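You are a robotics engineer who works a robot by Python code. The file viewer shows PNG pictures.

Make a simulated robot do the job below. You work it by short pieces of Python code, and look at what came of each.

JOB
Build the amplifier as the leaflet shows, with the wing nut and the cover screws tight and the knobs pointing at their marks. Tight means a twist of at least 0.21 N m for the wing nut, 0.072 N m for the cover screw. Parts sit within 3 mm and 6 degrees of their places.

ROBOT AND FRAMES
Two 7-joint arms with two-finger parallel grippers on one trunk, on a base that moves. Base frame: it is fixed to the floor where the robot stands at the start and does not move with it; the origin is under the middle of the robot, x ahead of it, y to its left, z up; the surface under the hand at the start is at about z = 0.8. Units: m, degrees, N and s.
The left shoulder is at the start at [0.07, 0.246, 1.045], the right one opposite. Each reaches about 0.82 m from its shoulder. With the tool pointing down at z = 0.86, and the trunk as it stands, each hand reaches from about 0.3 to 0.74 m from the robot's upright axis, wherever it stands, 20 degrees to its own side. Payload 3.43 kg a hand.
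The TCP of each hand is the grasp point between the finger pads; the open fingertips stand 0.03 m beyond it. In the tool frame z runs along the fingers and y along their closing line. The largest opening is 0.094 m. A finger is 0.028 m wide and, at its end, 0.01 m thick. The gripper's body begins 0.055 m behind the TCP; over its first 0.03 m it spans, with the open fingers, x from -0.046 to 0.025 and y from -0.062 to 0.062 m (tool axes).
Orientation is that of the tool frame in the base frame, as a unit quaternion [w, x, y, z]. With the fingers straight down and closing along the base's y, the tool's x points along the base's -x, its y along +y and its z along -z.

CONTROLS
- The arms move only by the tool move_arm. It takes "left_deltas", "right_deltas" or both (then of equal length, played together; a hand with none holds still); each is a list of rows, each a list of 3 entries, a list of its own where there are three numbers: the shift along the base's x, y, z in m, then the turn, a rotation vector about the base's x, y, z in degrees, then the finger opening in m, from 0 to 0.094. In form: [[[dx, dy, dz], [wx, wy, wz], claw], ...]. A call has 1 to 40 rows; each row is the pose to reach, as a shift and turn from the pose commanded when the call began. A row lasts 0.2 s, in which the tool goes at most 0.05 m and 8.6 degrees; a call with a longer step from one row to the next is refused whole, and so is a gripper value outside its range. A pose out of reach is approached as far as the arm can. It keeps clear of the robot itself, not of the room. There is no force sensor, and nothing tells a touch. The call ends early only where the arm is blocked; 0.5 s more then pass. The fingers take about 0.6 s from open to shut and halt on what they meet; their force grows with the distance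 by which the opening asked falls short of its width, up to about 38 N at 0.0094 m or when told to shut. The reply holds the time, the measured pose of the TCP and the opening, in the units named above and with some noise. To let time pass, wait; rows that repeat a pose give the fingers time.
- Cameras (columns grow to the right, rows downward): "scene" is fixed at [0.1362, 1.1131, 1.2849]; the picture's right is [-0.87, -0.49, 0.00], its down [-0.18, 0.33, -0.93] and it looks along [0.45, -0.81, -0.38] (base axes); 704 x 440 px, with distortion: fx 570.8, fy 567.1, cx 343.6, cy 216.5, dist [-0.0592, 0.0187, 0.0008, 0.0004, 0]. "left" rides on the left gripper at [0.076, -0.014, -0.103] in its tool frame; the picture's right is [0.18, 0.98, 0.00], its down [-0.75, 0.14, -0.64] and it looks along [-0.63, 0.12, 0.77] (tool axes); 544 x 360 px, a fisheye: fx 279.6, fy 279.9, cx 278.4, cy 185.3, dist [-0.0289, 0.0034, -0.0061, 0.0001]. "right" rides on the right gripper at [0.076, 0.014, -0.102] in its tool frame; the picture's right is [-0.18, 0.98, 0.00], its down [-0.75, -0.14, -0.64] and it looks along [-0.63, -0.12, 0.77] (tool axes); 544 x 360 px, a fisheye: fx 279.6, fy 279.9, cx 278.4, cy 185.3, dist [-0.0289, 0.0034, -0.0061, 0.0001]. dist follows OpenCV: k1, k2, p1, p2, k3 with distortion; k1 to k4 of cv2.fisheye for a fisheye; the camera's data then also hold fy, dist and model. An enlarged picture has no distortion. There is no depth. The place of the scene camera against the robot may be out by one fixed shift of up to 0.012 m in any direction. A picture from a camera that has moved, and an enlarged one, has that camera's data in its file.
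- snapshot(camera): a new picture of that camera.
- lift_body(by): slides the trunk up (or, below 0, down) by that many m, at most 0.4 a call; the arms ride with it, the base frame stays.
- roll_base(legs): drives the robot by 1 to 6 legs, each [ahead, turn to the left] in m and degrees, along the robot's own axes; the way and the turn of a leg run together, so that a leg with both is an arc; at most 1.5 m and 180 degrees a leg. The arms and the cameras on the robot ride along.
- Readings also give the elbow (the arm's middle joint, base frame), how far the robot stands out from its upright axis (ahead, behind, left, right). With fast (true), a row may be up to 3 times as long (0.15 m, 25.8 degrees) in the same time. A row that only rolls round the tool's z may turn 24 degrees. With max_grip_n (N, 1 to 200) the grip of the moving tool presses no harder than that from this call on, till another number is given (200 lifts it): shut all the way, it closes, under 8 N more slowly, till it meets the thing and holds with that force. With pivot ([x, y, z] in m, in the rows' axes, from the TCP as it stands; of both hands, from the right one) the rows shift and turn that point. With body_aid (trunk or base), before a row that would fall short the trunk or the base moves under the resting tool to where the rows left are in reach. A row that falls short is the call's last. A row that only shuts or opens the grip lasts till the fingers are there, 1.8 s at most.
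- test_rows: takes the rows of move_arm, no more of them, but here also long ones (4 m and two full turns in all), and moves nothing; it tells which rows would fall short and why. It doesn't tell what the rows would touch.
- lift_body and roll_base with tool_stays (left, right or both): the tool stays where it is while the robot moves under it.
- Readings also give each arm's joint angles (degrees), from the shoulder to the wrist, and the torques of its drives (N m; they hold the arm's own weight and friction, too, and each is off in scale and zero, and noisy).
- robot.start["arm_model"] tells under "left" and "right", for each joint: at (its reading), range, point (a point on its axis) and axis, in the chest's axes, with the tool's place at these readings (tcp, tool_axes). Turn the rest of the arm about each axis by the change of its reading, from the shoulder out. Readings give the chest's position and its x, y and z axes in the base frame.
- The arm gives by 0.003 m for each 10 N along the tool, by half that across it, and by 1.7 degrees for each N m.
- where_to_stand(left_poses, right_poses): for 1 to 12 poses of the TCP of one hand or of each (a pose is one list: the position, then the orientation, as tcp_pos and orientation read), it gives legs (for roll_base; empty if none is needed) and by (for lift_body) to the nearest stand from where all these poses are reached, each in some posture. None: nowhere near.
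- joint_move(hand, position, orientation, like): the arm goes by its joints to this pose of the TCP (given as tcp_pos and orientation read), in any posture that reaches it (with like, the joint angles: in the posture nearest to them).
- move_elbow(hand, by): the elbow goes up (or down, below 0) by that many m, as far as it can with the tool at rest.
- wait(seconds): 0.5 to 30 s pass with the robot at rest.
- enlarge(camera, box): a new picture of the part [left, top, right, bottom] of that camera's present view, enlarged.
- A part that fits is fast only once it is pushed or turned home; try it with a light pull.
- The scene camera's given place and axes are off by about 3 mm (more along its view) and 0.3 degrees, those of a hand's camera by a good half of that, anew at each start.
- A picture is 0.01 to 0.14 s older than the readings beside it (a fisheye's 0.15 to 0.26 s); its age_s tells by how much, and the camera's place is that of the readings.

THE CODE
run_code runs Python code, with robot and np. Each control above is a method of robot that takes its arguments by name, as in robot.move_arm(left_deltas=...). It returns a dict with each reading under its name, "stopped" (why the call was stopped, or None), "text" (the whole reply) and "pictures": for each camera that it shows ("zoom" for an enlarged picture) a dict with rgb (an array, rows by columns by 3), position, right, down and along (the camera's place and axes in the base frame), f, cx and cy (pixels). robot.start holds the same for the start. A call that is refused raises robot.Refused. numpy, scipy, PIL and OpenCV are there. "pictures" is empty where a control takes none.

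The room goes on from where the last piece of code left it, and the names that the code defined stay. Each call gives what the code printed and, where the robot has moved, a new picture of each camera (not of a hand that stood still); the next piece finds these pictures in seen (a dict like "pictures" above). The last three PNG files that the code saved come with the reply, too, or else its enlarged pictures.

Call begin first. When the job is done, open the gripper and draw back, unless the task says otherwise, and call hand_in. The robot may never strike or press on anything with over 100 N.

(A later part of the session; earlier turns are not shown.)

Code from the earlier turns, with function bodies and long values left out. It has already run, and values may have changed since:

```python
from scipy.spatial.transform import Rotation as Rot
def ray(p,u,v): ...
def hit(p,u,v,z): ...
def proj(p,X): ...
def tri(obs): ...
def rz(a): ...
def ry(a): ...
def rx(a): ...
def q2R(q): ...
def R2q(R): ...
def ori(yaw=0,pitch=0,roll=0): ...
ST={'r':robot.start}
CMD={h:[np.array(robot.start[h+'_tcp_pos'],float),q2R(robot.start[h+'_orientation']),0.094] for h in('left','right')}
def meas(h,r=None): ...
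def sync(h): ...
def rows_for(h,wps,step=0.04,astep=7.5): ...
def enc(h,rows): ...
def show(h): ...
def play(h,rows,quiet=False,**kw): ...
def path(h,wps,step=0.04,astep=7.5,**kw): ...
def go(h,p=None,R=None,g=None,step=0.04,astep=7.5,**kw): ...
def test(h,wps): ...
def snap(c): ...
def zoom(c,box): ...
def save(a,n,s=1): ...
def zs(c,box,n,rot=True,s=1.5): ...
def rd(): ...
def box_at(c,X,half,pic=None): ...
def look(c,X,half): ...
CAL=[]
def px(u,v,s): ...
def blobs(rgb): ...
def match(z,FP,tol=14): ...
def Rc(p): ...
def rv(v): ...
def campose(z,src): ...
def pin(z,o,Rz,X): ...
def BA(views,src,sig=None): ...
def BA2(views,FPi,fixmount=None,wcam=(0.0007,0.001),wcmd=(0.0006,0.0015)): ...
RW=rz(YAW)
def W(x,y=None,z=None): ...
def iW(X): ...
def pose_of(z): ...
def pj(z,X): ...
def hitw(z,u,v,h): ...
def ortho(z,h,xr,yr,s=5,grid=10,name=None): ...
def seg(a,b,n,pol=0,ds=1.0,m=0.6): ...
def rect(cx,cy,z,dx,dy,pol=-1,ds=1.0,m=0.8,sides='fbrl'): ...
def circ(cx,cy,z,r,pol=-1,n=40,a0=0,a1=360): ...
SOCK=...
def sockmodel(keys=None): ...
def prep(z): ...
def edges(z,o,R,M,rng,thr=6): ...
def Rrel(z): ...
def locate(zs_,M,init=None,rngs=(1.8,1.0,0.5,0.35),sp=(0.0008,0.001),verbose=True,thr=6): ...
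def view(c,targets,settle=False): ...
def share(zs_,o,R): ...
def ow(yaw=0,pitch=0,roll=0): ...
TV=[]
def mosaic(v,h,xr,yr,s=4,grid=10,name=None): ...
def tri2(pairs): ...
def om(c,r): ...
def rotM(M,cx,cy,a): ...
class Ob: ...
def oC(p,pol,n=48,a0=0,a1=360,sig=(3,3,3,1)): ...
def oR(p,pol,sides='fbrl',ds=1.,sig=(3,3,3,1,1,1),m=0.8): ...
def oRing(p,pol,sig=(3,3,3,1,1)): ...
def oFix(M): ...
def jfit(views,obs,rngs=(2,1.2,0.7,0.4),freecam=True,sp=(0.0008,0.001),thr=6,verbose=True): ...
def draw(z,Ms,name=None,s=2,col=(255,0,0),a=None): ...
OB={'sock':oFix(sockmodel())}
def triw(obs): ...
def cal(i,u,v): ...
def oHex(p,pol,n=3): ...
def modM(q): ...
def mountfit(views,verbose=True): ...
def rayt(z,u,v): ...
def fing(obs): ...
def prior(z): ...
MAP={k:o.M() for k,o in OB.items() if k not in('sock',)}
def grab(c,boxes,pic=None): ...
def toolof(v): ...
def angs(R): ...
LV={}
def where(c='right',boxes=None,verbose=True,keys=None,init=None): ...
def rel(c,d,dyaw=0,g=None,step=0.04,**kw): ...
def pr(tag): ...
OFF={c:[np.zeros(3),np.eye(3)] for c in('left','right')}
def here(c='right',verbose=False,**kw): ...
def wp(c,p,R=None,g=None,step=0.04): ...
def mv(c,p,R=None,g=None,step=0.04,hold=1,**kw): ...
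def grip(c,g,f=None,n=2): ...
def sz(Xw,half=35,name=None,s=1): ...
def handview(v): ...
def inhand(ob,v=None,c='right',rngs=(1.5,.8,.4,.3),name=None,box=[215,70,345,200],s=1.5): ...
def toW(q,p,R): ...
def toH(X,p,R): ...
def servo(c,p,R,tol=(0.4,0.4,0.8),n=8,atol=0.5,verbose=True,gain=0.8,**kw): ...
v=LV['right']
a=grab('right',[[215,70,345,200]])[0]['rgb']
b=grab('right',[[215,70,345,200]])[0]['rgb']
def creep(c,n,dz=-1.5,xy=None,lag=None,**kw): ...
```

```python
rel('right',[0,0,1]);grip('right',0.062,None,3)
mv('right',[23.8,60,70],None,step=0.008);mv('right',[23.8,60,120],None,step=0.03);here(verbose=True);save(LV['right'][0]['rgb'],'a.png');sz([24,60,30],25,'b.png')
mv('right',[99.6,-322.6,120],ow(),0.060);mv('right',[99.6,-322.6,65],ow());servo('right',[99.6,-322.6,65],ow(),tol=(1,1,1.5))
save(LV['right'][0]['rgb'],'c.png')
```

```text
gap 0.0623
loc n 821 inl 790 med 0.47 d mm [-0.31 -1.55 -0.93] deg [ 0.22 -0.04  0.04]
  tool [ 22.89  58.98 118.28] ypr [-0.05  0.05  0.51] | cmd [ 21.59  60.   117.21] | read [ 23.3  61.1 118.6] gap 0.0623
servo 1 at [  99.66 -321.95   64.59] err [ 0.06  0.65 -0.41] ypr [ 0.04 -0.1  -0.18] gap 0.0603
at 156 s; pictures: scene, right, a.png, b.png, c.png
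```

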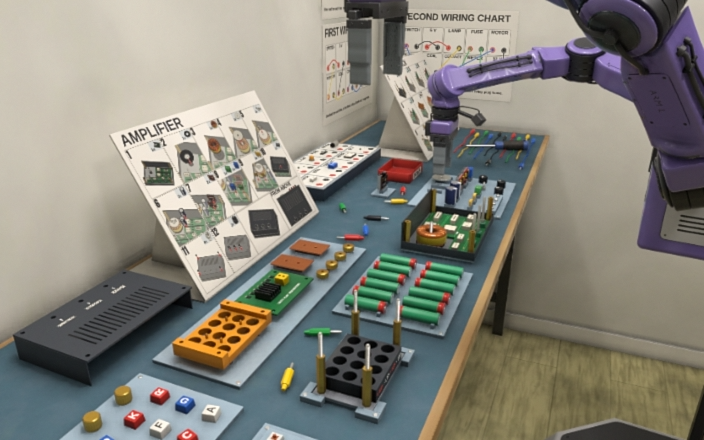

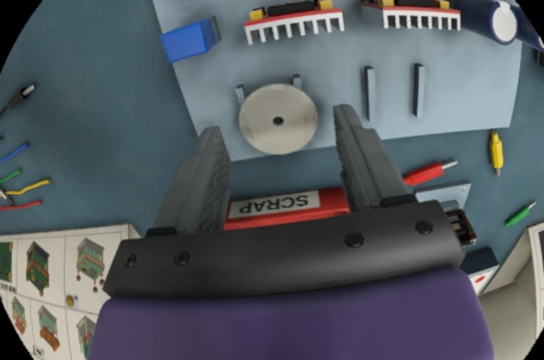

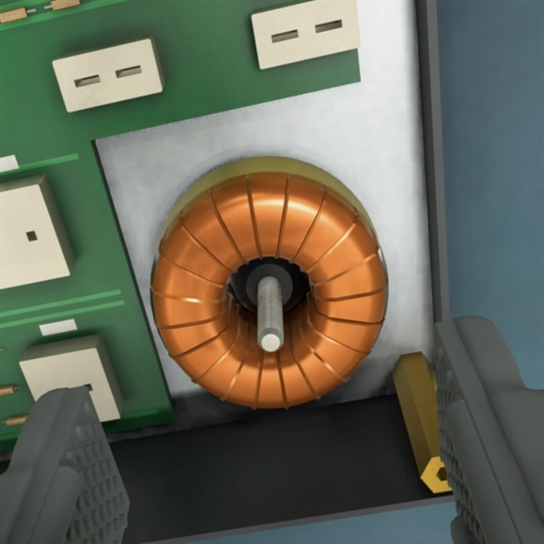

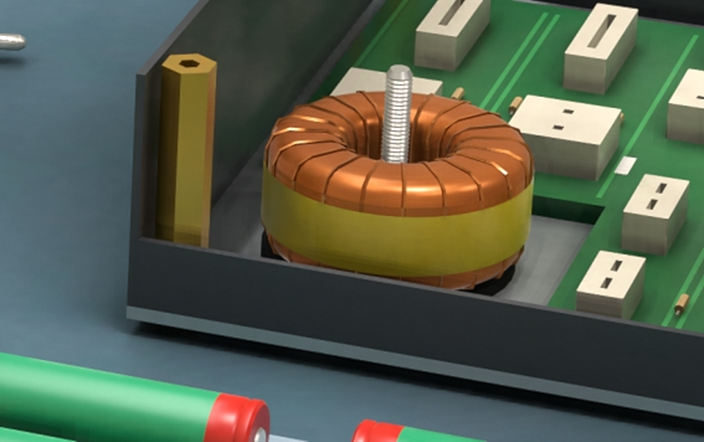

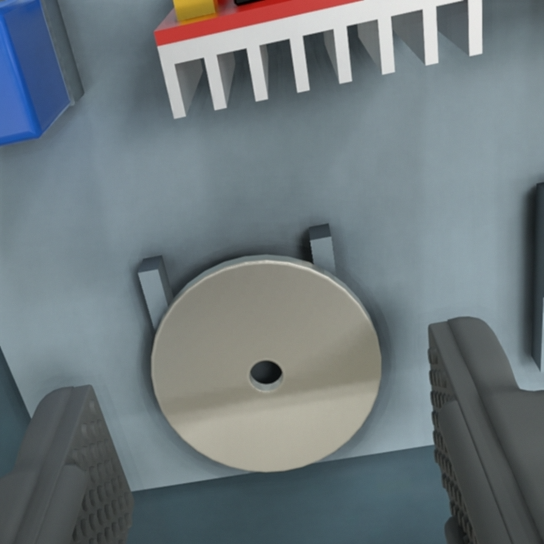

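```python
_where=where
def where(c='right',boxes=None,verbose=True,keys=None,init=None):
    if keys is None:
        y=iW(CMD[c][0])[1]
        ch=[k for k in MAP if k[0]=='S' or k[:2]=='so' or k[:2]=='C_']
        keys=ch if y>-110 else (list(MAP) if y>-200 else [k for k in MAP if k not in ch])
    return _where(c,boxes,verbose,keys,init)
mv('right',[99.6,-322.6,42],ow(),step=0.008);servo('right',[99.6,-322.6,42],ow(),tol=(.7,.5,.5))
MAP.pop('disc');grip('right',0.0,15,3);p,R=here(verbose=True)
q=toH(OB['disc'].p[:3],p,R);print(q)
mv('right',[99.6,-322.6,55],None,step=0.006);mv('right',[99.6,-322.6,120],None,step=0.025)
held=oRing([*q,23.82,3.48],-1,sig=(2,2,.3,.1,.1));inhand(held,name='a.png');print(meas('right')[2])
```

```text
servo 2 at [ 100.11 -322.69   41.96] err [ 0.51 -0.09 -0.04] ypr [ 0.05 -0.11 -0.2 ] gap 0.0603
gap 0.0471
loc n 328 inl 313 med 0.19 d mm [ 0.25 -0.31  0.05] deg [ 0.06 -0.15 -0.07]
  tool [ 100.26 -322.07   41.78] ypr [ 0.06 -0.09 -0.24] | cmd [  97.98 -322.09   41.12] | read [  99.8 -321.4   41. ] gap 0.0471
[ -0.606   -0.4424 -25.9009]
held [ -0.37   0.05 -25.74  23.91   3.46] n 98 inl 82
0.0471
at 163 s; pictures: scene, right, a.png
```

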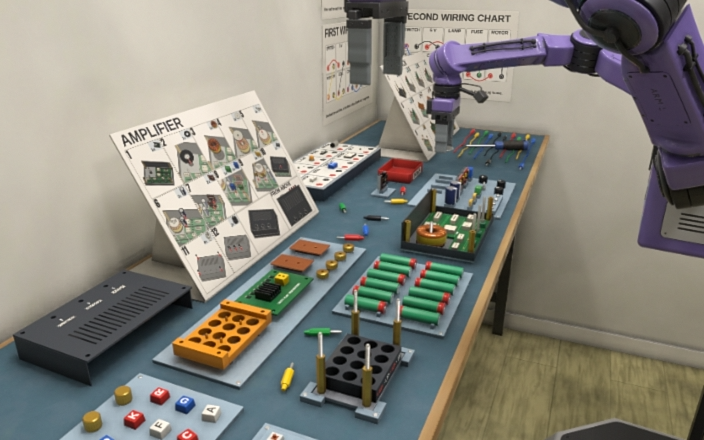

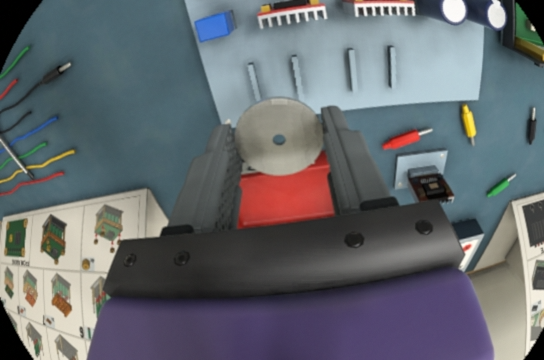

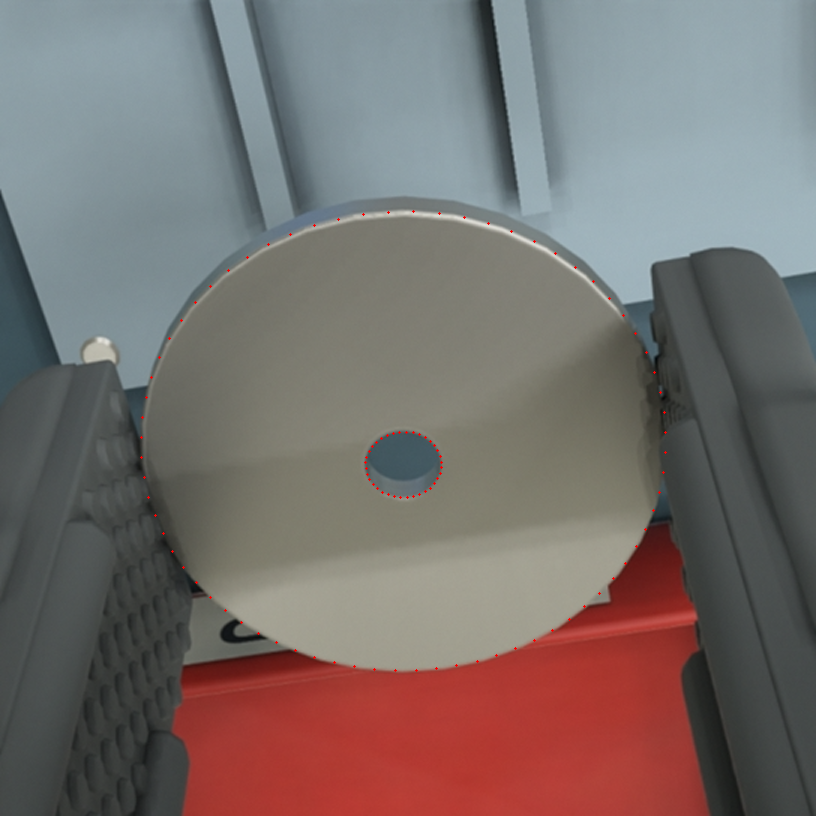

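```python
mv('right',[24.4,60,120],ow());here();mv('right',[24.4,60,90],ow(),step=0.01);servo('right',[24.4,60,84],ow(),tol=(.35,.35,1),n=10,verbose=2)
creep('right',4,dz=-2,xy=(24.4,60),lag=1.5)
save(LV['right'][0]['rgb'],'a.png');sz([24,60,45],18,'b.png');
```

```text
servo 6 at [24.36 60.09 84.66] err [-0.04  0.09  0.66] ypr [-0.06  0.11  0.25] gap 0.0471
[[ 0.07 -0.57  5.12  0.27 -0.07 -0.07]
 [ 0.52 -0.27  0.96  0.25 -0.07 -0.03]
 [-0.79 -0.55 -0.22  0.27 -0.09 -0.05]
 [-0.8  -0.56 -0.26  0.27 -0.08 -0.05]
 [-0.11  0.86 -0.64  0.27 -0.07 -0.05]
 [ 0.47  0.22  0.07  0.25 -0.08 -0.04]
 [-0.04  0.09  0.66  0.26 -0.08 -0.06]]
true [24.95 59.92 81.98] off [ 1.55 -1.66  0.39] [-0.05  0.11  0.23] tq [15.64, 4.86, 5.19, -3.89, -0.05, -0.04, 0.03] 0.0471
true [25.08 60.16 80.64] off [ 2.01 -1.46  1.05] [-0.04  0.08  0.25] tq [15.57, 4.75, 4.95, -3.78, -0.05, -0.05, 0.01] 0.0471
true [24.7  59.19 78.3 ] off [ 2.04 -2.33  0.7 ] [-0.05  0.06  0.27] tq [15.74, 5.33, 5.09, -3.83, -0.11, -0.13, 0.03] 0.0471
true [24.49 60.25 76.93] off [ 2.01 -1.76  1.34] [-0.06  0.07  0.25] tq [15.39, 4.63, 5.22, -4.0, -0.03, -0.05, 0.01] 0.0471
at 177 s; pictures: scene, right, a.png, b.png
```

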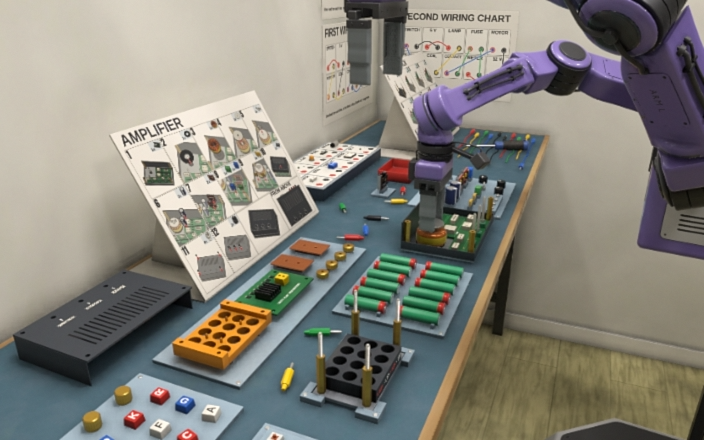

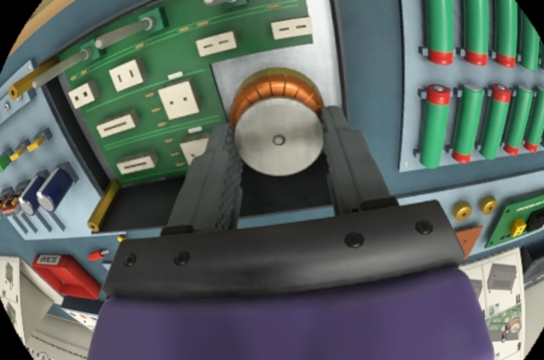

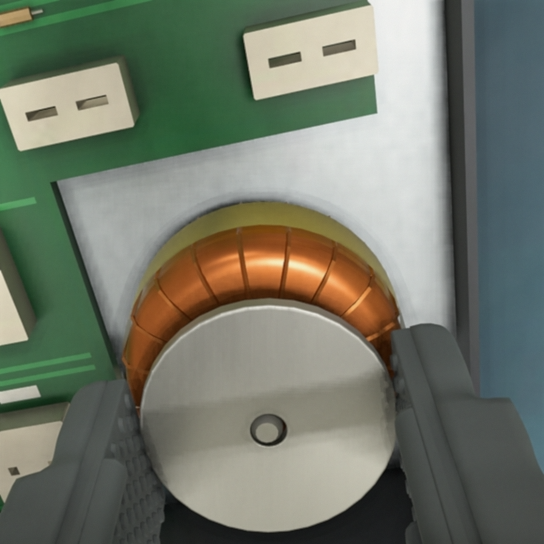

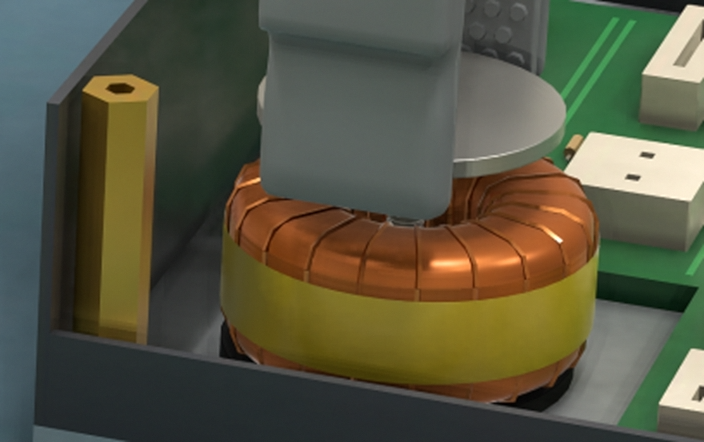

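```python
creep('right',6,dz=-2,xy=(24.4,60),lag=1.3)
print(iW(CMD['right'][0])+OFF['right'][0])
grip('right',0.056,None,3)
mv('right',[24,60,110],None,step=0.015);here(verbose=True)
d=oRing([24,60,38,23.85,3.48],-1,sig=(2,2,2,.05,.05));jfit([LV['right']],{'disc':d},freecam=False,rngs=(2,1,.5,.3));draw(LV['right'][0],[d.M()],'a.png',1);sz([24,60,35],18,'b.png');
```

```text
true [24.6  60.5  74.61] off [ 2.17 -1.36  1.02] [-0.04  0.06  0.26] tq [15.68, 4.78, 5.23, -3.95, 0.0, -0.08, 0.02] 0.0471
true [23.88 60.23 72.29] off [ 1.58 -1.33  0.7 ] [-0.05  0.05  0.28] tq [15.41, 4.79, 5.07, -3.89, -0.02, -0.05, 0.04] 0.0471
true [24.05 60.44 70.9 ] off [ 1.43 -0.98  1.31] [-0.04  0.05  0.25] tq [15.42, 4.78, 5.14, -3.94, -0.05, -0.04, -0.01] 0.0471
true [24.83 59.95 69.31] off [ 2.   -1.2   1.72] [-0.05  0.04  0.24] tq [15.18, 4.41, 5.07, -3.96, -0.04, -0.04, 0.0] 0.0471
true [24.11 59.95 68.18] off [ 1.54 -1.23  2.59] [-0.03  0.11  0.19] tq [14.22, 4.48, 4.39, -2.99, 0.18, -0.1, 0.04] 0.0471
true [24.11 59.98 68.15] off [ 1.36 -1.23  4.56] [-0.04  0.1   0.15] tq [12.59, 3.39, 3.92, -2.13, 0.25, 0.32, 0.08] 0.0471
[24.1097 59.9824 68.1542]
gap 0.0586
loc n 662 inl 661 med 0.42 d mm [ 0.38 -1.39 -2.02] deg [ 0.07 -0.04 -0.05]
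  tool [ 25.05  59.75 104.29] ypr [-0.02  0.1  -0.03] | cmd [ 22.64  61.23 105.44] | read [ 23.9  61.1 105.4] gap 0.0586
disc [24.11 59.79 37.73 23.85  3.48] n 16 inl 8
at 186 s; pictures: scene, right, a.png, b.png
```

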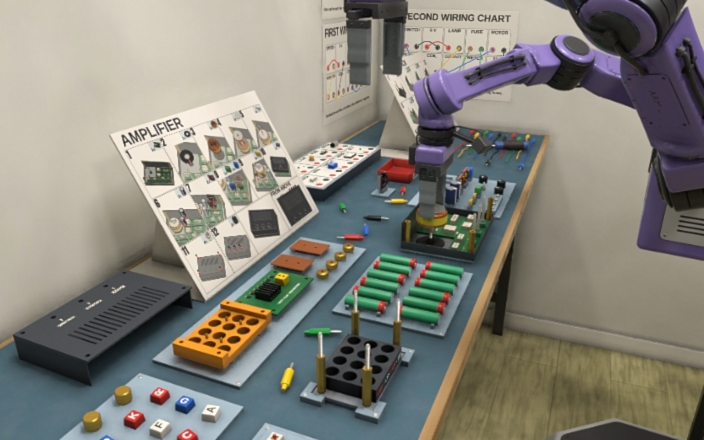

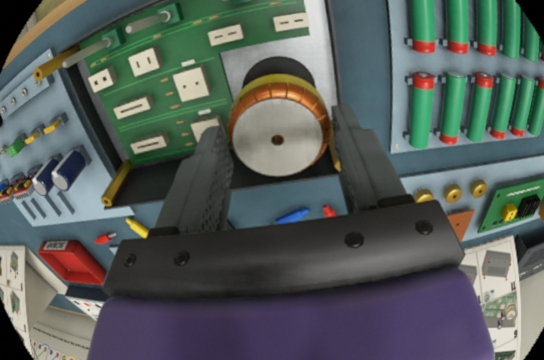

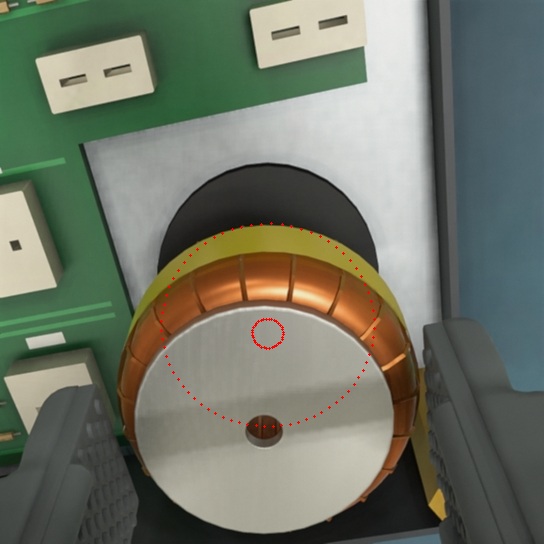

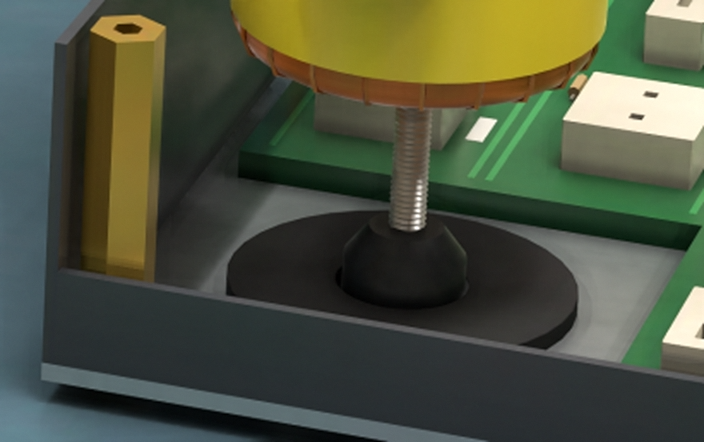

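```python
held=oRing([0.5,-0.7,-25,23.85,3.48],-1,sig=(3,3,3,.05,.05));vv=inhand(held,name='a.png',rngs=(2.5,1.5,.8,.4,.3))
sz([24,60,65],22,'b.png');print(ST['r']['right_joint torques'])
```

```text
held [ -0.88  -0.77 -24.68  23.85   3.46] n 108 inl 100
[17.14, 5.37, 5.92, -5.03, 0.04, -0.15, 0.06]
at 186 s; pictures: a.png, b.png
```

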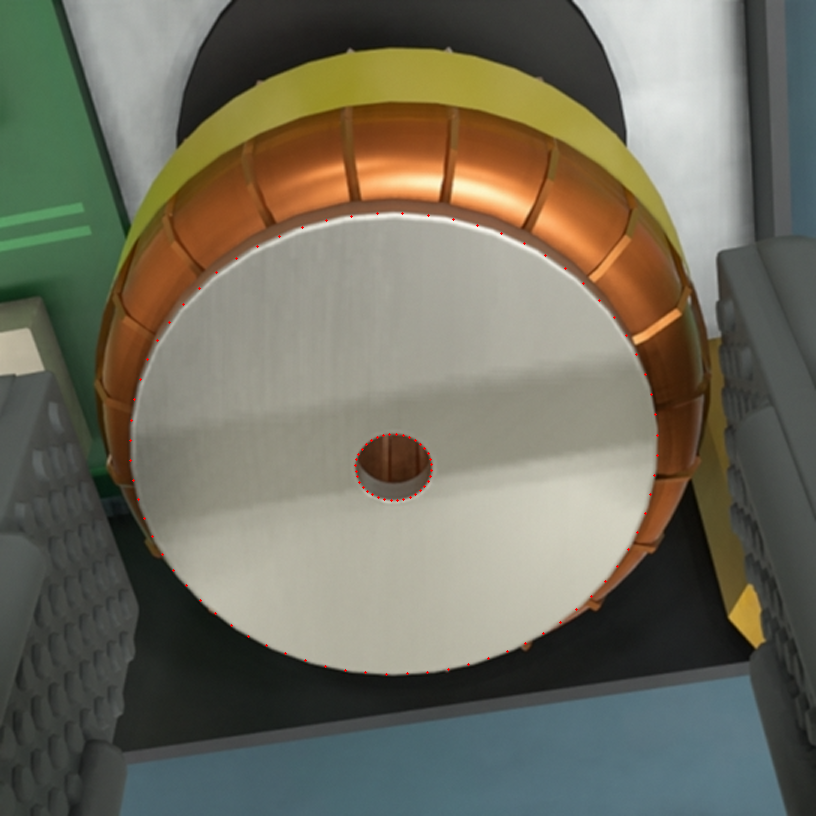

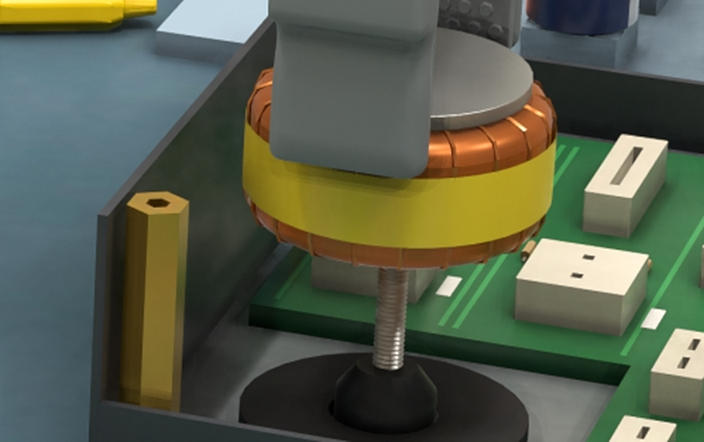

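```python
mv('right',[24.8,60.7,86],None,step=0.003);servo('right',[24.8,60.7,84],ow(),tol=(.4,.4,1.5),n=6)
creep('right',5,dz=-2,xy=(24.8,60.6),lag=1.5)
save(LV['right'][0]['rgb'],'a.png');sz([24,60,40],22,'b.png');
```

```text
servo 3 at [24.95 60.8  84.04] err [0.15 0.1  0.04] ypr [-0.01  0.1  -0.08] gap 0.0586
true [24.91 60.27 81.88] off [ 1.93 -2.94 -0.11] [-0.01  0.09 -0.09] tq [16.94, 5.57, 6.11, -4.42, -0.03, -0.04, 0.02] 0.0586
true [25.09 61.34 80.49] off [ 2.17 -2.07  0.51] [-0.02  0.1  -0.08] tq [16.79, 5.09, 5.98, -4.2, -0.05, -0.06, 0.04] 0.0586
true [24.51 61.28 78.89] off [ 1.77 -1.69  0.91] [-0.01  0.09 -0.09] tq [16.73, 5.32, 6.17, -4.45, -0.06, -0.07, 0.01] 0.0586
true [24.92 60.38 77.04] off [ 2.01 -2.19  1.05] [ 0.    0.04 -0.09] tq [17.06, 5.2, 6.11, -4.57, -0.06, -0.04, 0.0] 0.0586
true [25.44 60.52 75.66] off [ 2.59 -2.18  1.67] [-0.01  0.04 -0.06] tq [16.81, 4.95, 6.03, -4.38, -0.04, -0.05, 0.03] 0.0586
at 197 s; pictures: scene, right, a.png, b.png
```

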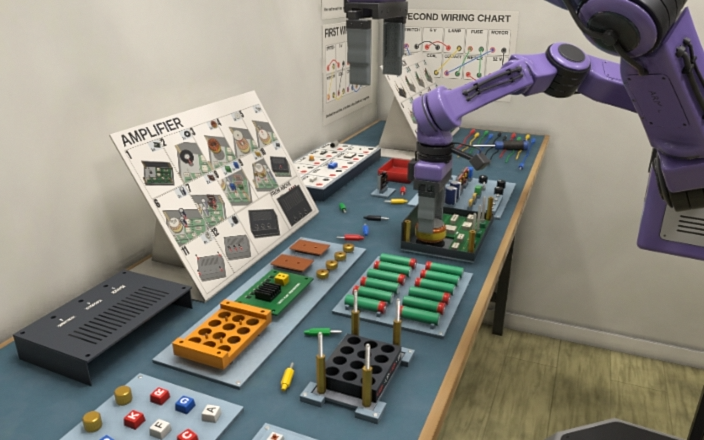

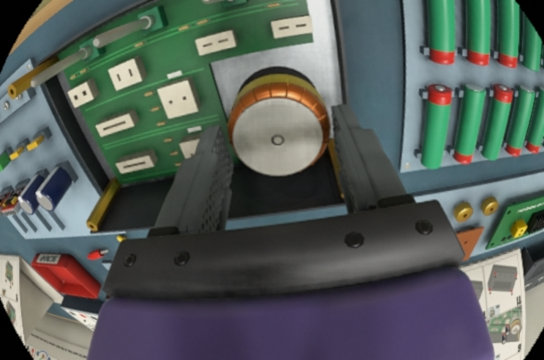

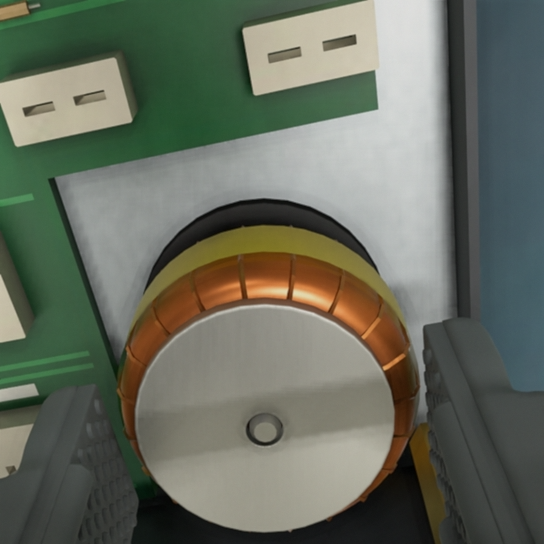

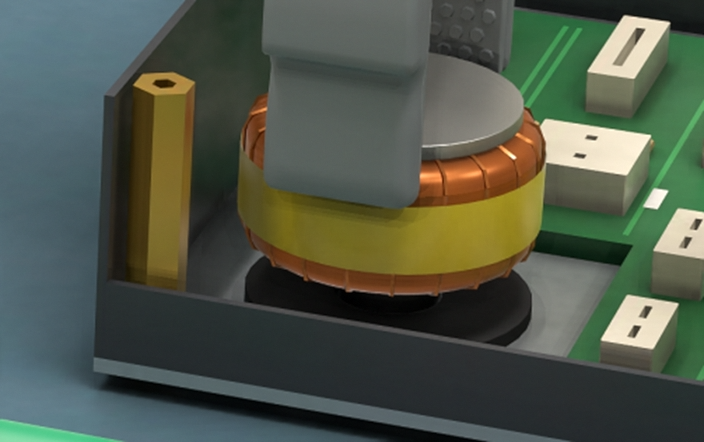

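```python
creep('right',6,dz=-2,xy=(24.3,60.2),lag=1.3)
grip('right',0.068,None,4)
assert meas('right')[2]>0.066
mv('right',[24,60,110],None,step=0.015);here(verbose=True)
d=oRing([24,60,41,23.85,3.48],-1,sig=(2,2,2,.05,.05));jfit([LV['right']],{'disc':d},freecam=False,rngs=(2,1,.5,.3));draw(LV['right'][0],[d.M()],'a.png',1);sz([24,60,35],20,'b.png');
```

```text
true [24.92 60.37 74.08] off [ 2.76 -2.13  2.1 ] [-0.01  0.01 -0.06] tq [16.69, 5.46, 6.1, -4.44, -0.03, -0.06, 0.03] 0.0586
true [24.44 60.19 71.53] off [ 2.65 -2.21  1.55] [-0.01  0.02 -0.08] tq [17.05, 5.11, 6.16, -4.51, -0.03, -0.06, 0.0] 0.0586
true [23.94 60.05 69.03] off [ 2.23 -2.35  1.04] [-0.02  0.03 -0.07] tq [16.41, 4.62, 5.67, -4.58, -0.01, -0.14, -0.05] 0.0586
true [23.89 60.06 65.92] off [ 1.97 -2.43 -0.06] [-0.01  0.01 -0.07] tq [16.91, 5.18, 6.09, -4.36, -0.03, -0.06, 0.0] 0.0586
true [23.93 60.75 65.15] off [ 1.76 -1.83  1.17] [-0.02  0.04 -0.1 ] tq [16.07, 3.95, 6.02, -3.93, 0.17, 0.16, 0.04] 0.0586
true [23.94 60.64 65.11] off [ 1.55 -1.6   3.13] [-0.    0.07  0.01] tq [14.21, 4.08, 4.88, -3.19, 0.07, 0.13, -0.01] 0.0586
gap 0.0675
loc n 680 inl 679 med 0.42 d mm [-0.54 -1.3  -1.83] deg [ 0.11 -0.2  -0.01]
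  tool [ 24.29  60.79 107.97] ypr [0.   0.26 0.04] | cmd [ 22.45  61.6  106.87] | read [ 22.6  61.9 108.4] gap 0.0675
disc [23.33 60.23 40.36 23.84  3.56] n 99 inl 97
at 205 s; pictures: scene, right, a.png, b.png
```

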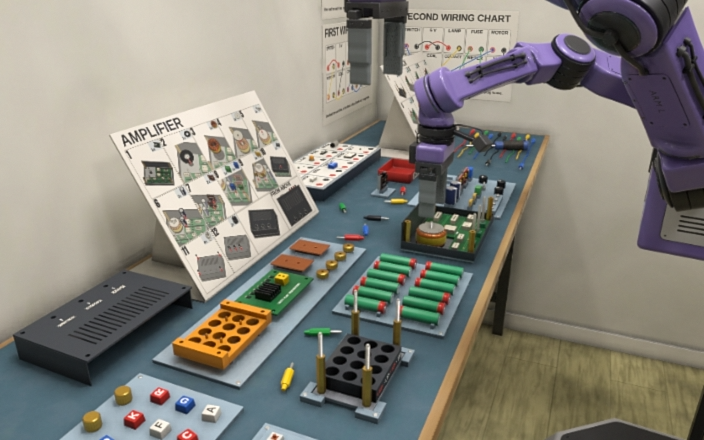

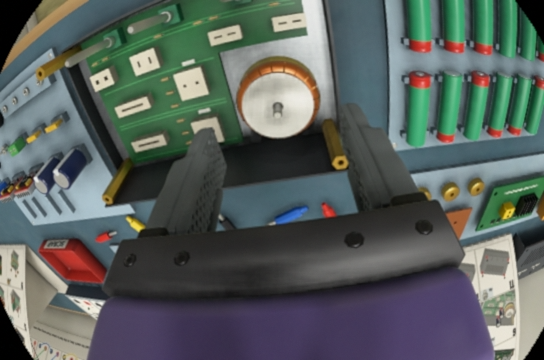

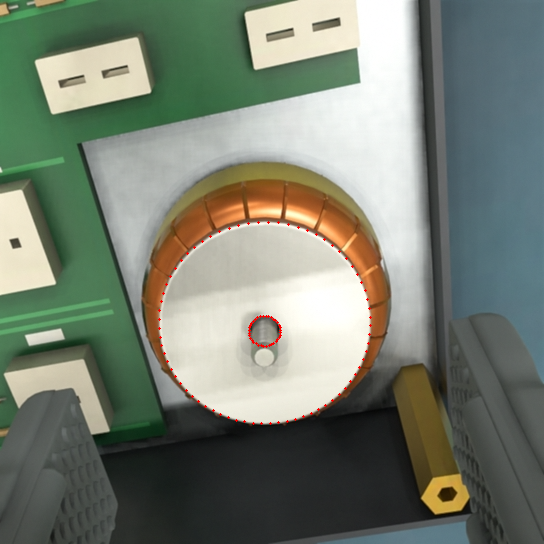

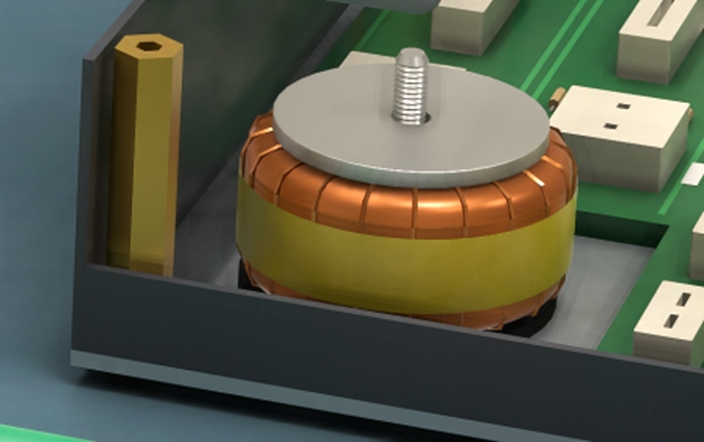

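```python
mv('right',[-11.7,-297.1,120],ow(),0.044);mv('right',[-11.7,-297.1,75],ow());servo('right',[-11.7,-297.1,75],ow(),tol=(1,1,1.5))
v=view('right',[([-11.7,-297.1,12],40)]);share(v,LV['right'][0]['o'],LV['right'][0]['Rf'])
def wingM(q):
    x,y,z,a,r0,r1,t=q
    return rotM(np.vstack([rect(0,s*(r0+r1)/2,z,t,r1-r0,-1,m=.5,ds=.7,sides='fbrl')[:0] for s in(-1,)]+[np.array([[x+u*t/2,y+s*(r0+(r1-r0)*w),z,0,1,0,u,0,0,-1] for s in(-1,1) for u in(-1,1) for w in(.2,.35,.5,.65,.8)]+[[x+u*t,y+s*r,z,1,0,0,0,s*k,0,-1] for s in(-1,1) for r,k in((r0,-1),(r1,1)) for u in(-.2,0,.2)])]),x,y,a)
OB['wing']=Ob(wingM,[-11.7,-297.1,20.3,3.9,10,16,3],(1,1,2,3,1,1,1))
jfit(TV+[v],{'wing':OB['wing'],'wn':OB['wn']},freecam=False,rngs=(1,.6,.4))
draw(v[0],[OB['wing'].M(),OB['wn'].M()],'a.png',1.5);sz([-11.7,-297.1,12],12,'b.png');
```

```text
servo 1 at [ -12.17 -297.02   74.2 ] err [-0.47  0.08 -0.8 ] ypr [ 0.28 -0.18 -0.  ] gap 0.0439
wing [ -11.7  -297.1    20.19    3.56    9.95   16.01    3.08] n 384 inl 379
wn [ -11.7  -297.11   13.17    6.51    2.98] n 1288 inl 1221
at 210 s; pictures: scene, right, a.png, b.png
```

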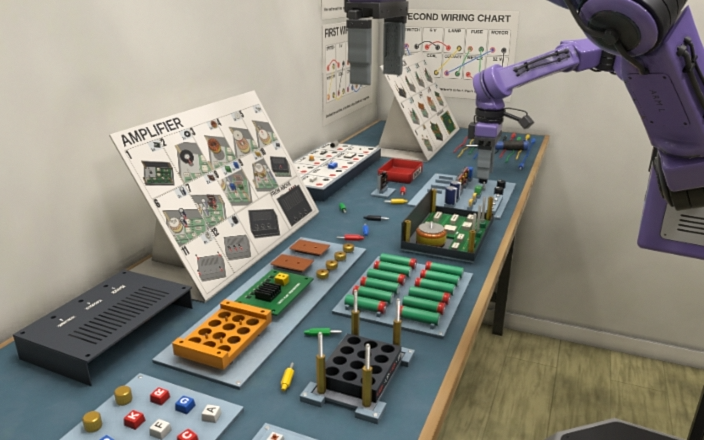

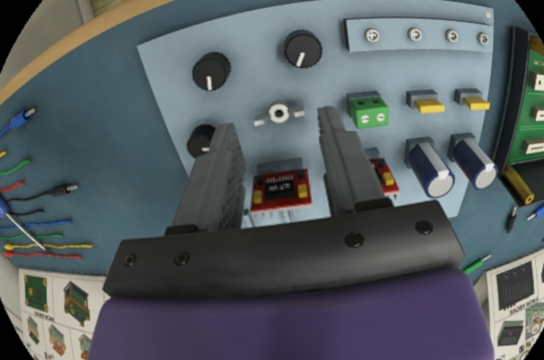

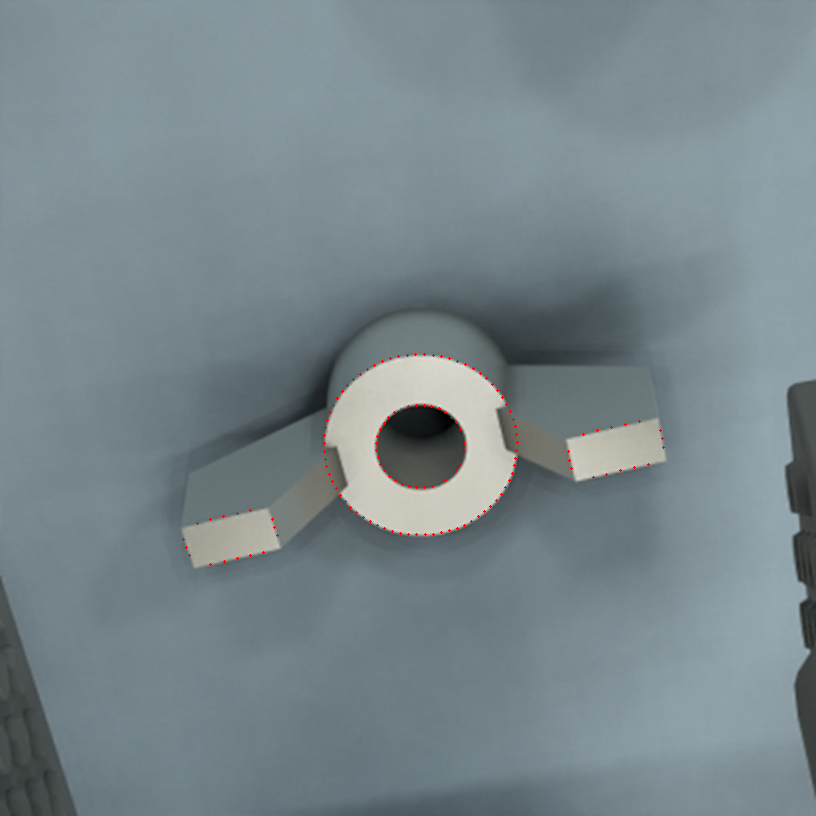

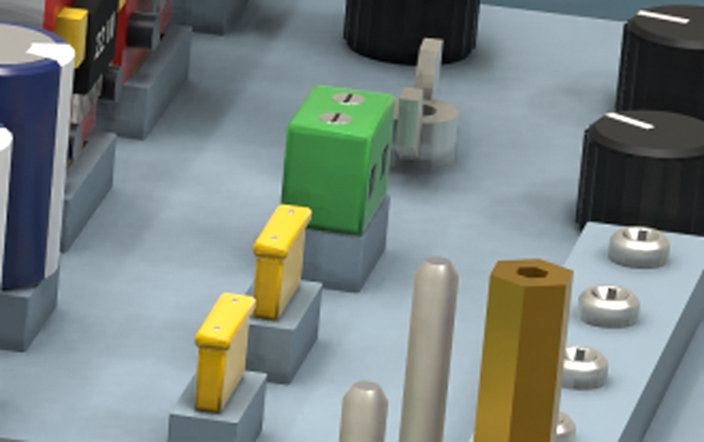

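```python
a=mosaic([CAL[0]],12,(-80,75),(-112,112),5,name='a.png');print(iW(CAL[0]['o']))
a=mosaic([CAL[5]],12,(-80,75),(-112,112),5,name='b.png');print(iW(CAL[5]['o']))
```

```text
[-74.6846 -14.5913 274.0127]
[-72.2005  29.3253 263.0469]
at 210 s; pictures: a.png, b.png
```

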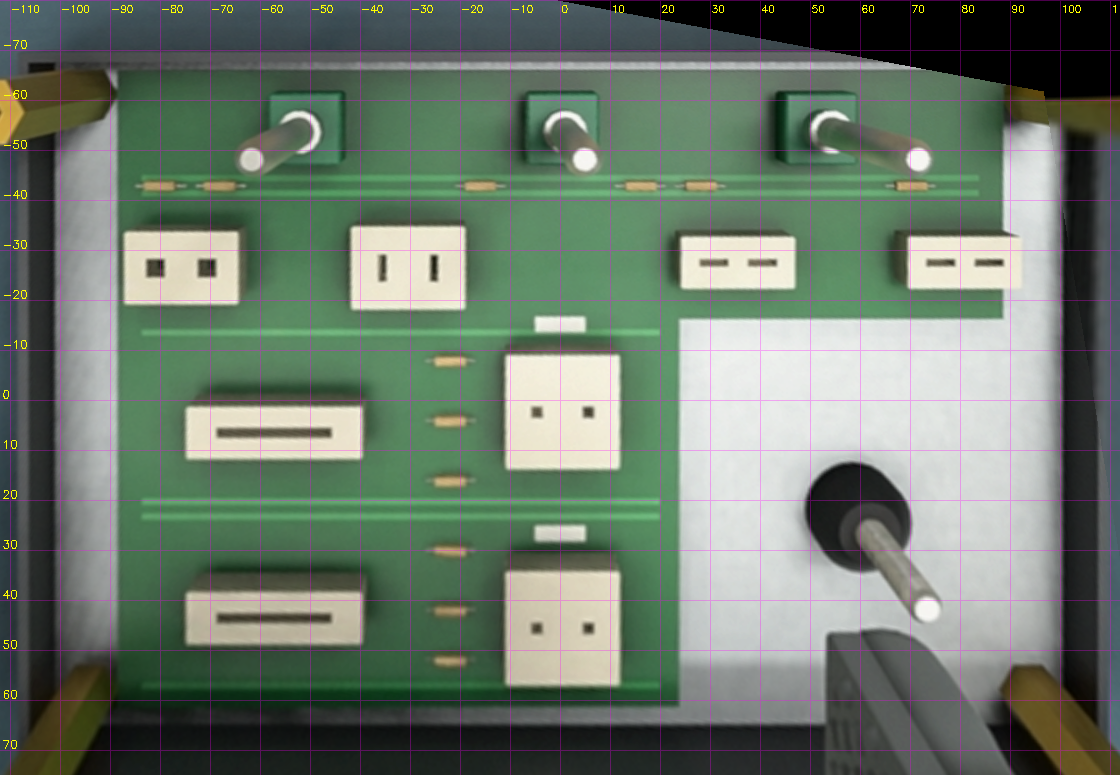

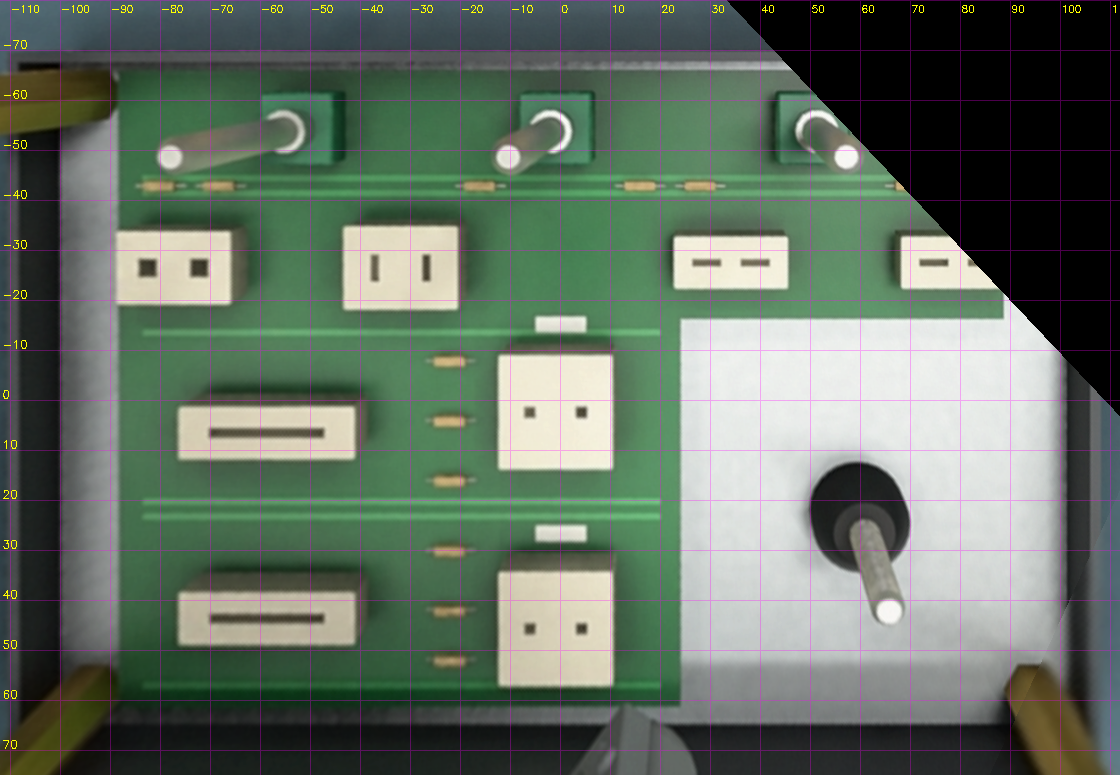

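```python
OC={}
for k,(x_,y_,dx,dy) in SOCK.items():OC['S'+k]=oR([x_,y_,20,dx,dy,0],-1,sig=(.02,.02,.02,.5,.5,.02))
HOLE={'c1':(2,2,5),'c2':(2,2,5),'t':(3.4,3.4,5),'r':(5,1.5,5),'fa':(1.4,5.6,4.7),'fb':(1.4,5.6,4.7)}
def holes(x_,y_,p):
    base=rect(0,0,0,p[0],p[1],1,.6,.45)
    def f(q):
        o=[]
        for s in((-1,1) if p[2] else (0,)):
            M=base.copy();M[:,0]=M[:,0]*q[0]/p[0]+x_;M[:,1]=M[:,1]*q[1]/p[1]+y_+s*q[2];M[:,2]=20;o.append(M)
        return np.vstack(o)
    return Ob(f,p,(.5,.5,.3))
for k,p in HOLE.items():OC['Sh'+k]=holes(*SOCK[k][:2],p)
for k in('m1','m2'):OC['Sh'+k]=holes(*SOCK[k][:2],(2,22,0))
OC['C_w1']=oR([-15.3,0,12.2,3,10,0],-1,m=.5,ds=.7);OC['C_w2']=oR([26.5,0,12.2,3,10,0],-1,m=.5,ds=.7)
OC['C_tr1']=oR([-13.6,-32,12.1,1.2,100,0],-1,'fb',ds=2,sig=(1,.01,.3,.5,.01,.1))
OC['C_e1']=Ob(lambda q:seg([q[0],25,q[1]],[q[0],87,q[1]],[1,0,0],1),[-16.4,12],(1,1))
OC['C_e2']=Ob(lambda q:seg([-14,q[0],q[1]],[50,q[0],q[1]],[0,1,0],0),[23.6,12],(1,1))
OC['C_e3']=Ob(lambda q:seg([-52,q[0],q[1]],[50,q[0],q[1]],[0,-1,0],1,2),[-88.4,12],(1,1))
OC['C_e4']=Ob(lambda q:seg([-54,q[0],q[1]],[-36,q[0],q[1]],[0,1,0],1),[88.4,12],(1,1))
for k,y_ in(('R',-50),('M',0),('L',50)):OC['C_sh'+k]=oC([-54.9,y_,77.5,1.68],-1,16,sig=(.3,.3,.3,.2))
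for k,(a,b) in dict(soFR=(-61,-96),soFL=(-61,96),soBR=(61,-96),soBL=(61,96)).items():OC[k]=oHex([a,b,61,6.1,90],-1,5);OC[k].sig=np.array([.1,.1,.1,.2,.3])
jfit([[z] for z in CAL]+[[v[0]] for v in TV[:5]],OC,rngs=(1,.6,.4))
for k,o in OC.items():MAP[k]=o.M()
mv('right',[-11.7,-297.1,55],ow(3.6),0.040);servo('right',[-11.7,-297.1,55],ow(3.6),tol=(1,1,1.5))
mv('right',[-11.7,-297.1,39],None,step=0.006);servo('right',[-11.7,-297.1,39],ow(3.6),tol=(.3,.5,.8),n=10)
save(LV['right'][0]['rgb'],'a.png')
```

```text
Sc1 [-0.    0.   20.01 22.19 22.21  0.  ] n 998 inl 997
Sc2 [42.01 -0.01 19.99 22.25 22.24 -0.  ] n 1030 inl 1025
Sm1 [  4.   -56.    20.    10.2   34.22  -0.  ] n 1023 inl 1023
Sm2 [ 40.   -56.    20.    10.25  34.25   0.  ] n 985 inl 982
St [-27.99 -74.    20.    14.18  22.19   0.  ] n 829 inl 822
Sr [-28.   -30.    20.    16.18  22.21   0.  ] n 846 inl 845
Sfa [-29.    34.    20.    10.19  22.2    0.  ] n 675 inl 673
Sfb [-29.    78.01  20.01  10.18  22.22   0.  ] n 511 inl 508
Shc1 [2.1  2.11 4.99] n 186 inl 186
Shc2 [2.09 2.11 5.  ] n 192 inl 192
Sht [3.47 3.46 5.  ] n 487 inl 487
Shr [5.14 1.49 5.  ] n 420 inl 419
Shfa [1.33 5.57 4.71] n 396 inl 396
Shfb [1.33 5.58 4.7 ] n 319 inl 318
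Shm1 [ 1.89 22.33  0.  ] n 912 inl 912
Shm2 [ 1.88 22.32  0.  ] n 879 inl 876
C_w1 [-14.96  -0.01  11.14   3.29  10.18   0.09] n 354 inl 351
C_w2 [27.02 -0.01 11.09  3.23 10.18  0.11] n 387 inl 387
C_tr1 [-13.41 -32.    11.11   1.27 100.     0.02] n 1103 inl 1015
C_e1 [-15.99  10.74] n 656 inl 651
C_e2 [23.99 10.87] n 748 inl 745
C_e3 [-89.    10.85] n 445 inl 401
C_e4 [89.01 10.9 ] n 139 inl 138
C_shR [-54.95 -49.97  77.64   1.69] n 176 inl 175
C_shM [-54.96   0.03  77.61   1.69] n 176 inl 176
C_shL [-54.95  50.04  77.53   1.68] n 128 inl 128
soFR [-60.96 -95.98  61.1    6.09  90.01] n 323 inl 319
soFL [-60.98  96.02  61.02   6.1   90.  ] n 30 inl 30
soBR [ 61.04 -96.    61.02   6.17  90.  ] n 272 inl 252
soBL [61.   96.   61.01  6.13 89.98] n 123 inl 117
  cam d [-0.42  0.88  0.15] [ 0.06 -0.06  0.08]
  cam d [-0.39 -1.2  -0.08] [ 0.01 -0.07 -0.04]
  cam d [ 0.2  -0.   -0.05] [-0.    0.02  0.03]
  cam d [-0.74  0.65  0.66] [-0.01 -0.02 -0.1 ]
  cam d [-0.18 -0.82 -0.61] [ 0.1  -0.02 -0.02]
  cam d [-0.36  0.03 -0.66] [-0.1  -0.05  0.02]
  cam d [-0.67 -0.75  0.79] [-0.05  0.01  0.02]
  cam d [-0.93 -1.06  2.05] [-0.06 -0.07  0.03]
  cam d [ 0.8   0.04 -0.75] [-0.01 -0.03 -0.03]
  cam d [-1.44  0.2  -0.14] [-0.   -0.01  0.09]
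  cam d [-0.68 -0.22 -0.48] [-0.02 -0.07 -0.1 ]
  cam d [0.2  0.41 0.48] [-0.02 -0.   -0.01]
  cam d [0.24 0.85 0.36] [ 0.02 -0.05 -0.05]
servo 0 at [ -11.2  -296.17   54.41] err [ 0.5   0.93 -0.59] ypr [ 3.24 -0.29 -0.03] gap 0.0398
servo 3 at [ -11.79 -296.73   39.12] err [-0.09  0.37  0.12] ypr [ 3.27 -0.14 -0.02] gap 0.0398
at 214 s; pictures: scene, right, a.png
```

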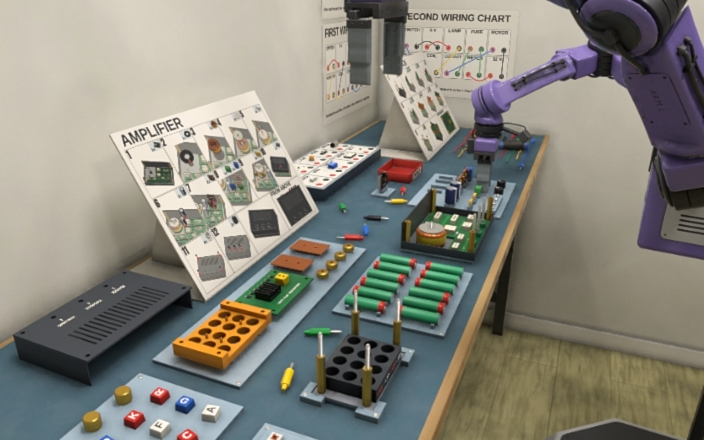

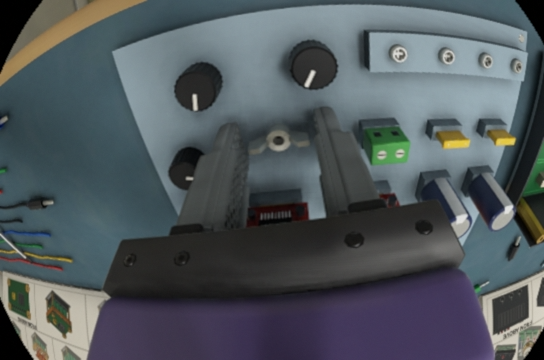

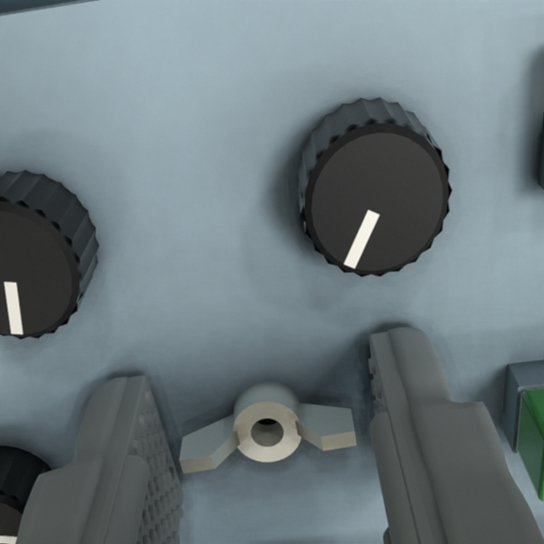

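```python
MAP.pop('wn');grip('right',0.0,25,3);p,R=here(verbose=True)
q=toH(OB['wn'].p[:3],p,R);print(q)
mv('right',[-11.7,-297.1,52],None,step=0.006);mv('right',[-11.7,-297.1,125],None,step=0.025)
def nutM(q):
    M=np.vstack([circ(0,0,0,6.51,0,40),circ(0,0,0,2.98,0,24),wingM([0,0,7.02,0,9.95,16.01,3.08])]);M[:,9]=0
    R=rz(q[3])@ry(q[4])@rx(q[5]);M[:,:3]=M[:,:3]@R.T+q[:3];M[:,3:6]=M[:,3:6]@R.T;M[:,6:9]=M[:,6:9]@R.T;return M
CB=[235,95,325,185]
nut=Ob(nutM,[*q,0,0,0],(1,1,.3,2,2,2));inhand(nut,name='a.png',box=CB,rngs=(.8,.5,.3));print(meas('right')[2])
mv('right',[24,60,125],ow());here(verbose=True);show('right')
test('right',[(None,ow(90)),(None,ow(179)),(W(24,60,75),None),(None,ow(90)),(None,ow(0)),(None,ow(-70))])
```

```text
gap 0.0309
loc n 432 inl 411 med 0.2 d mm [ 0.81 -0.39 -0.58] deg [0.03 0.04 0.04]
  tool [ -11.47 -296.7    38.8 ] ypr [ 3.28 -0.15 -0.03] | cmd [ -13.18 -296.47   38.96] | read [ -12.4 -296.2   38.1] gap 0.0309
[ -0.1834  -0.3808 -25.6247]
held [ -0.03   0.03 -25.58   0.32  -0.19  -0.  ] n 57 inl 39
0.0309
loc n 1476 inl 1470 med 0.17 d mm [-0.56 -0.38 -0.37] deg [-0.   -0.08 -0.19]
  tool [ 22.34  60.34 125.14] ypr [ 0.12 -0.03  0.07] | cmd [ 22.29  60.23 125.17] | read [ 20.9  61.9 125.1] gap 0.0309
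right t 220.6 p [0.4817 0.1613 0.9251] err mm [-1.6  1.5 -0.1] aerr [0.13 0.2  0.1 ] gap 0.0309 q [113.0, -17.8, 69.6, 53.7, -25.4, -99.3, 89.6]
every row is in reach
at 221 s; pictures: scene, right, a.png
```

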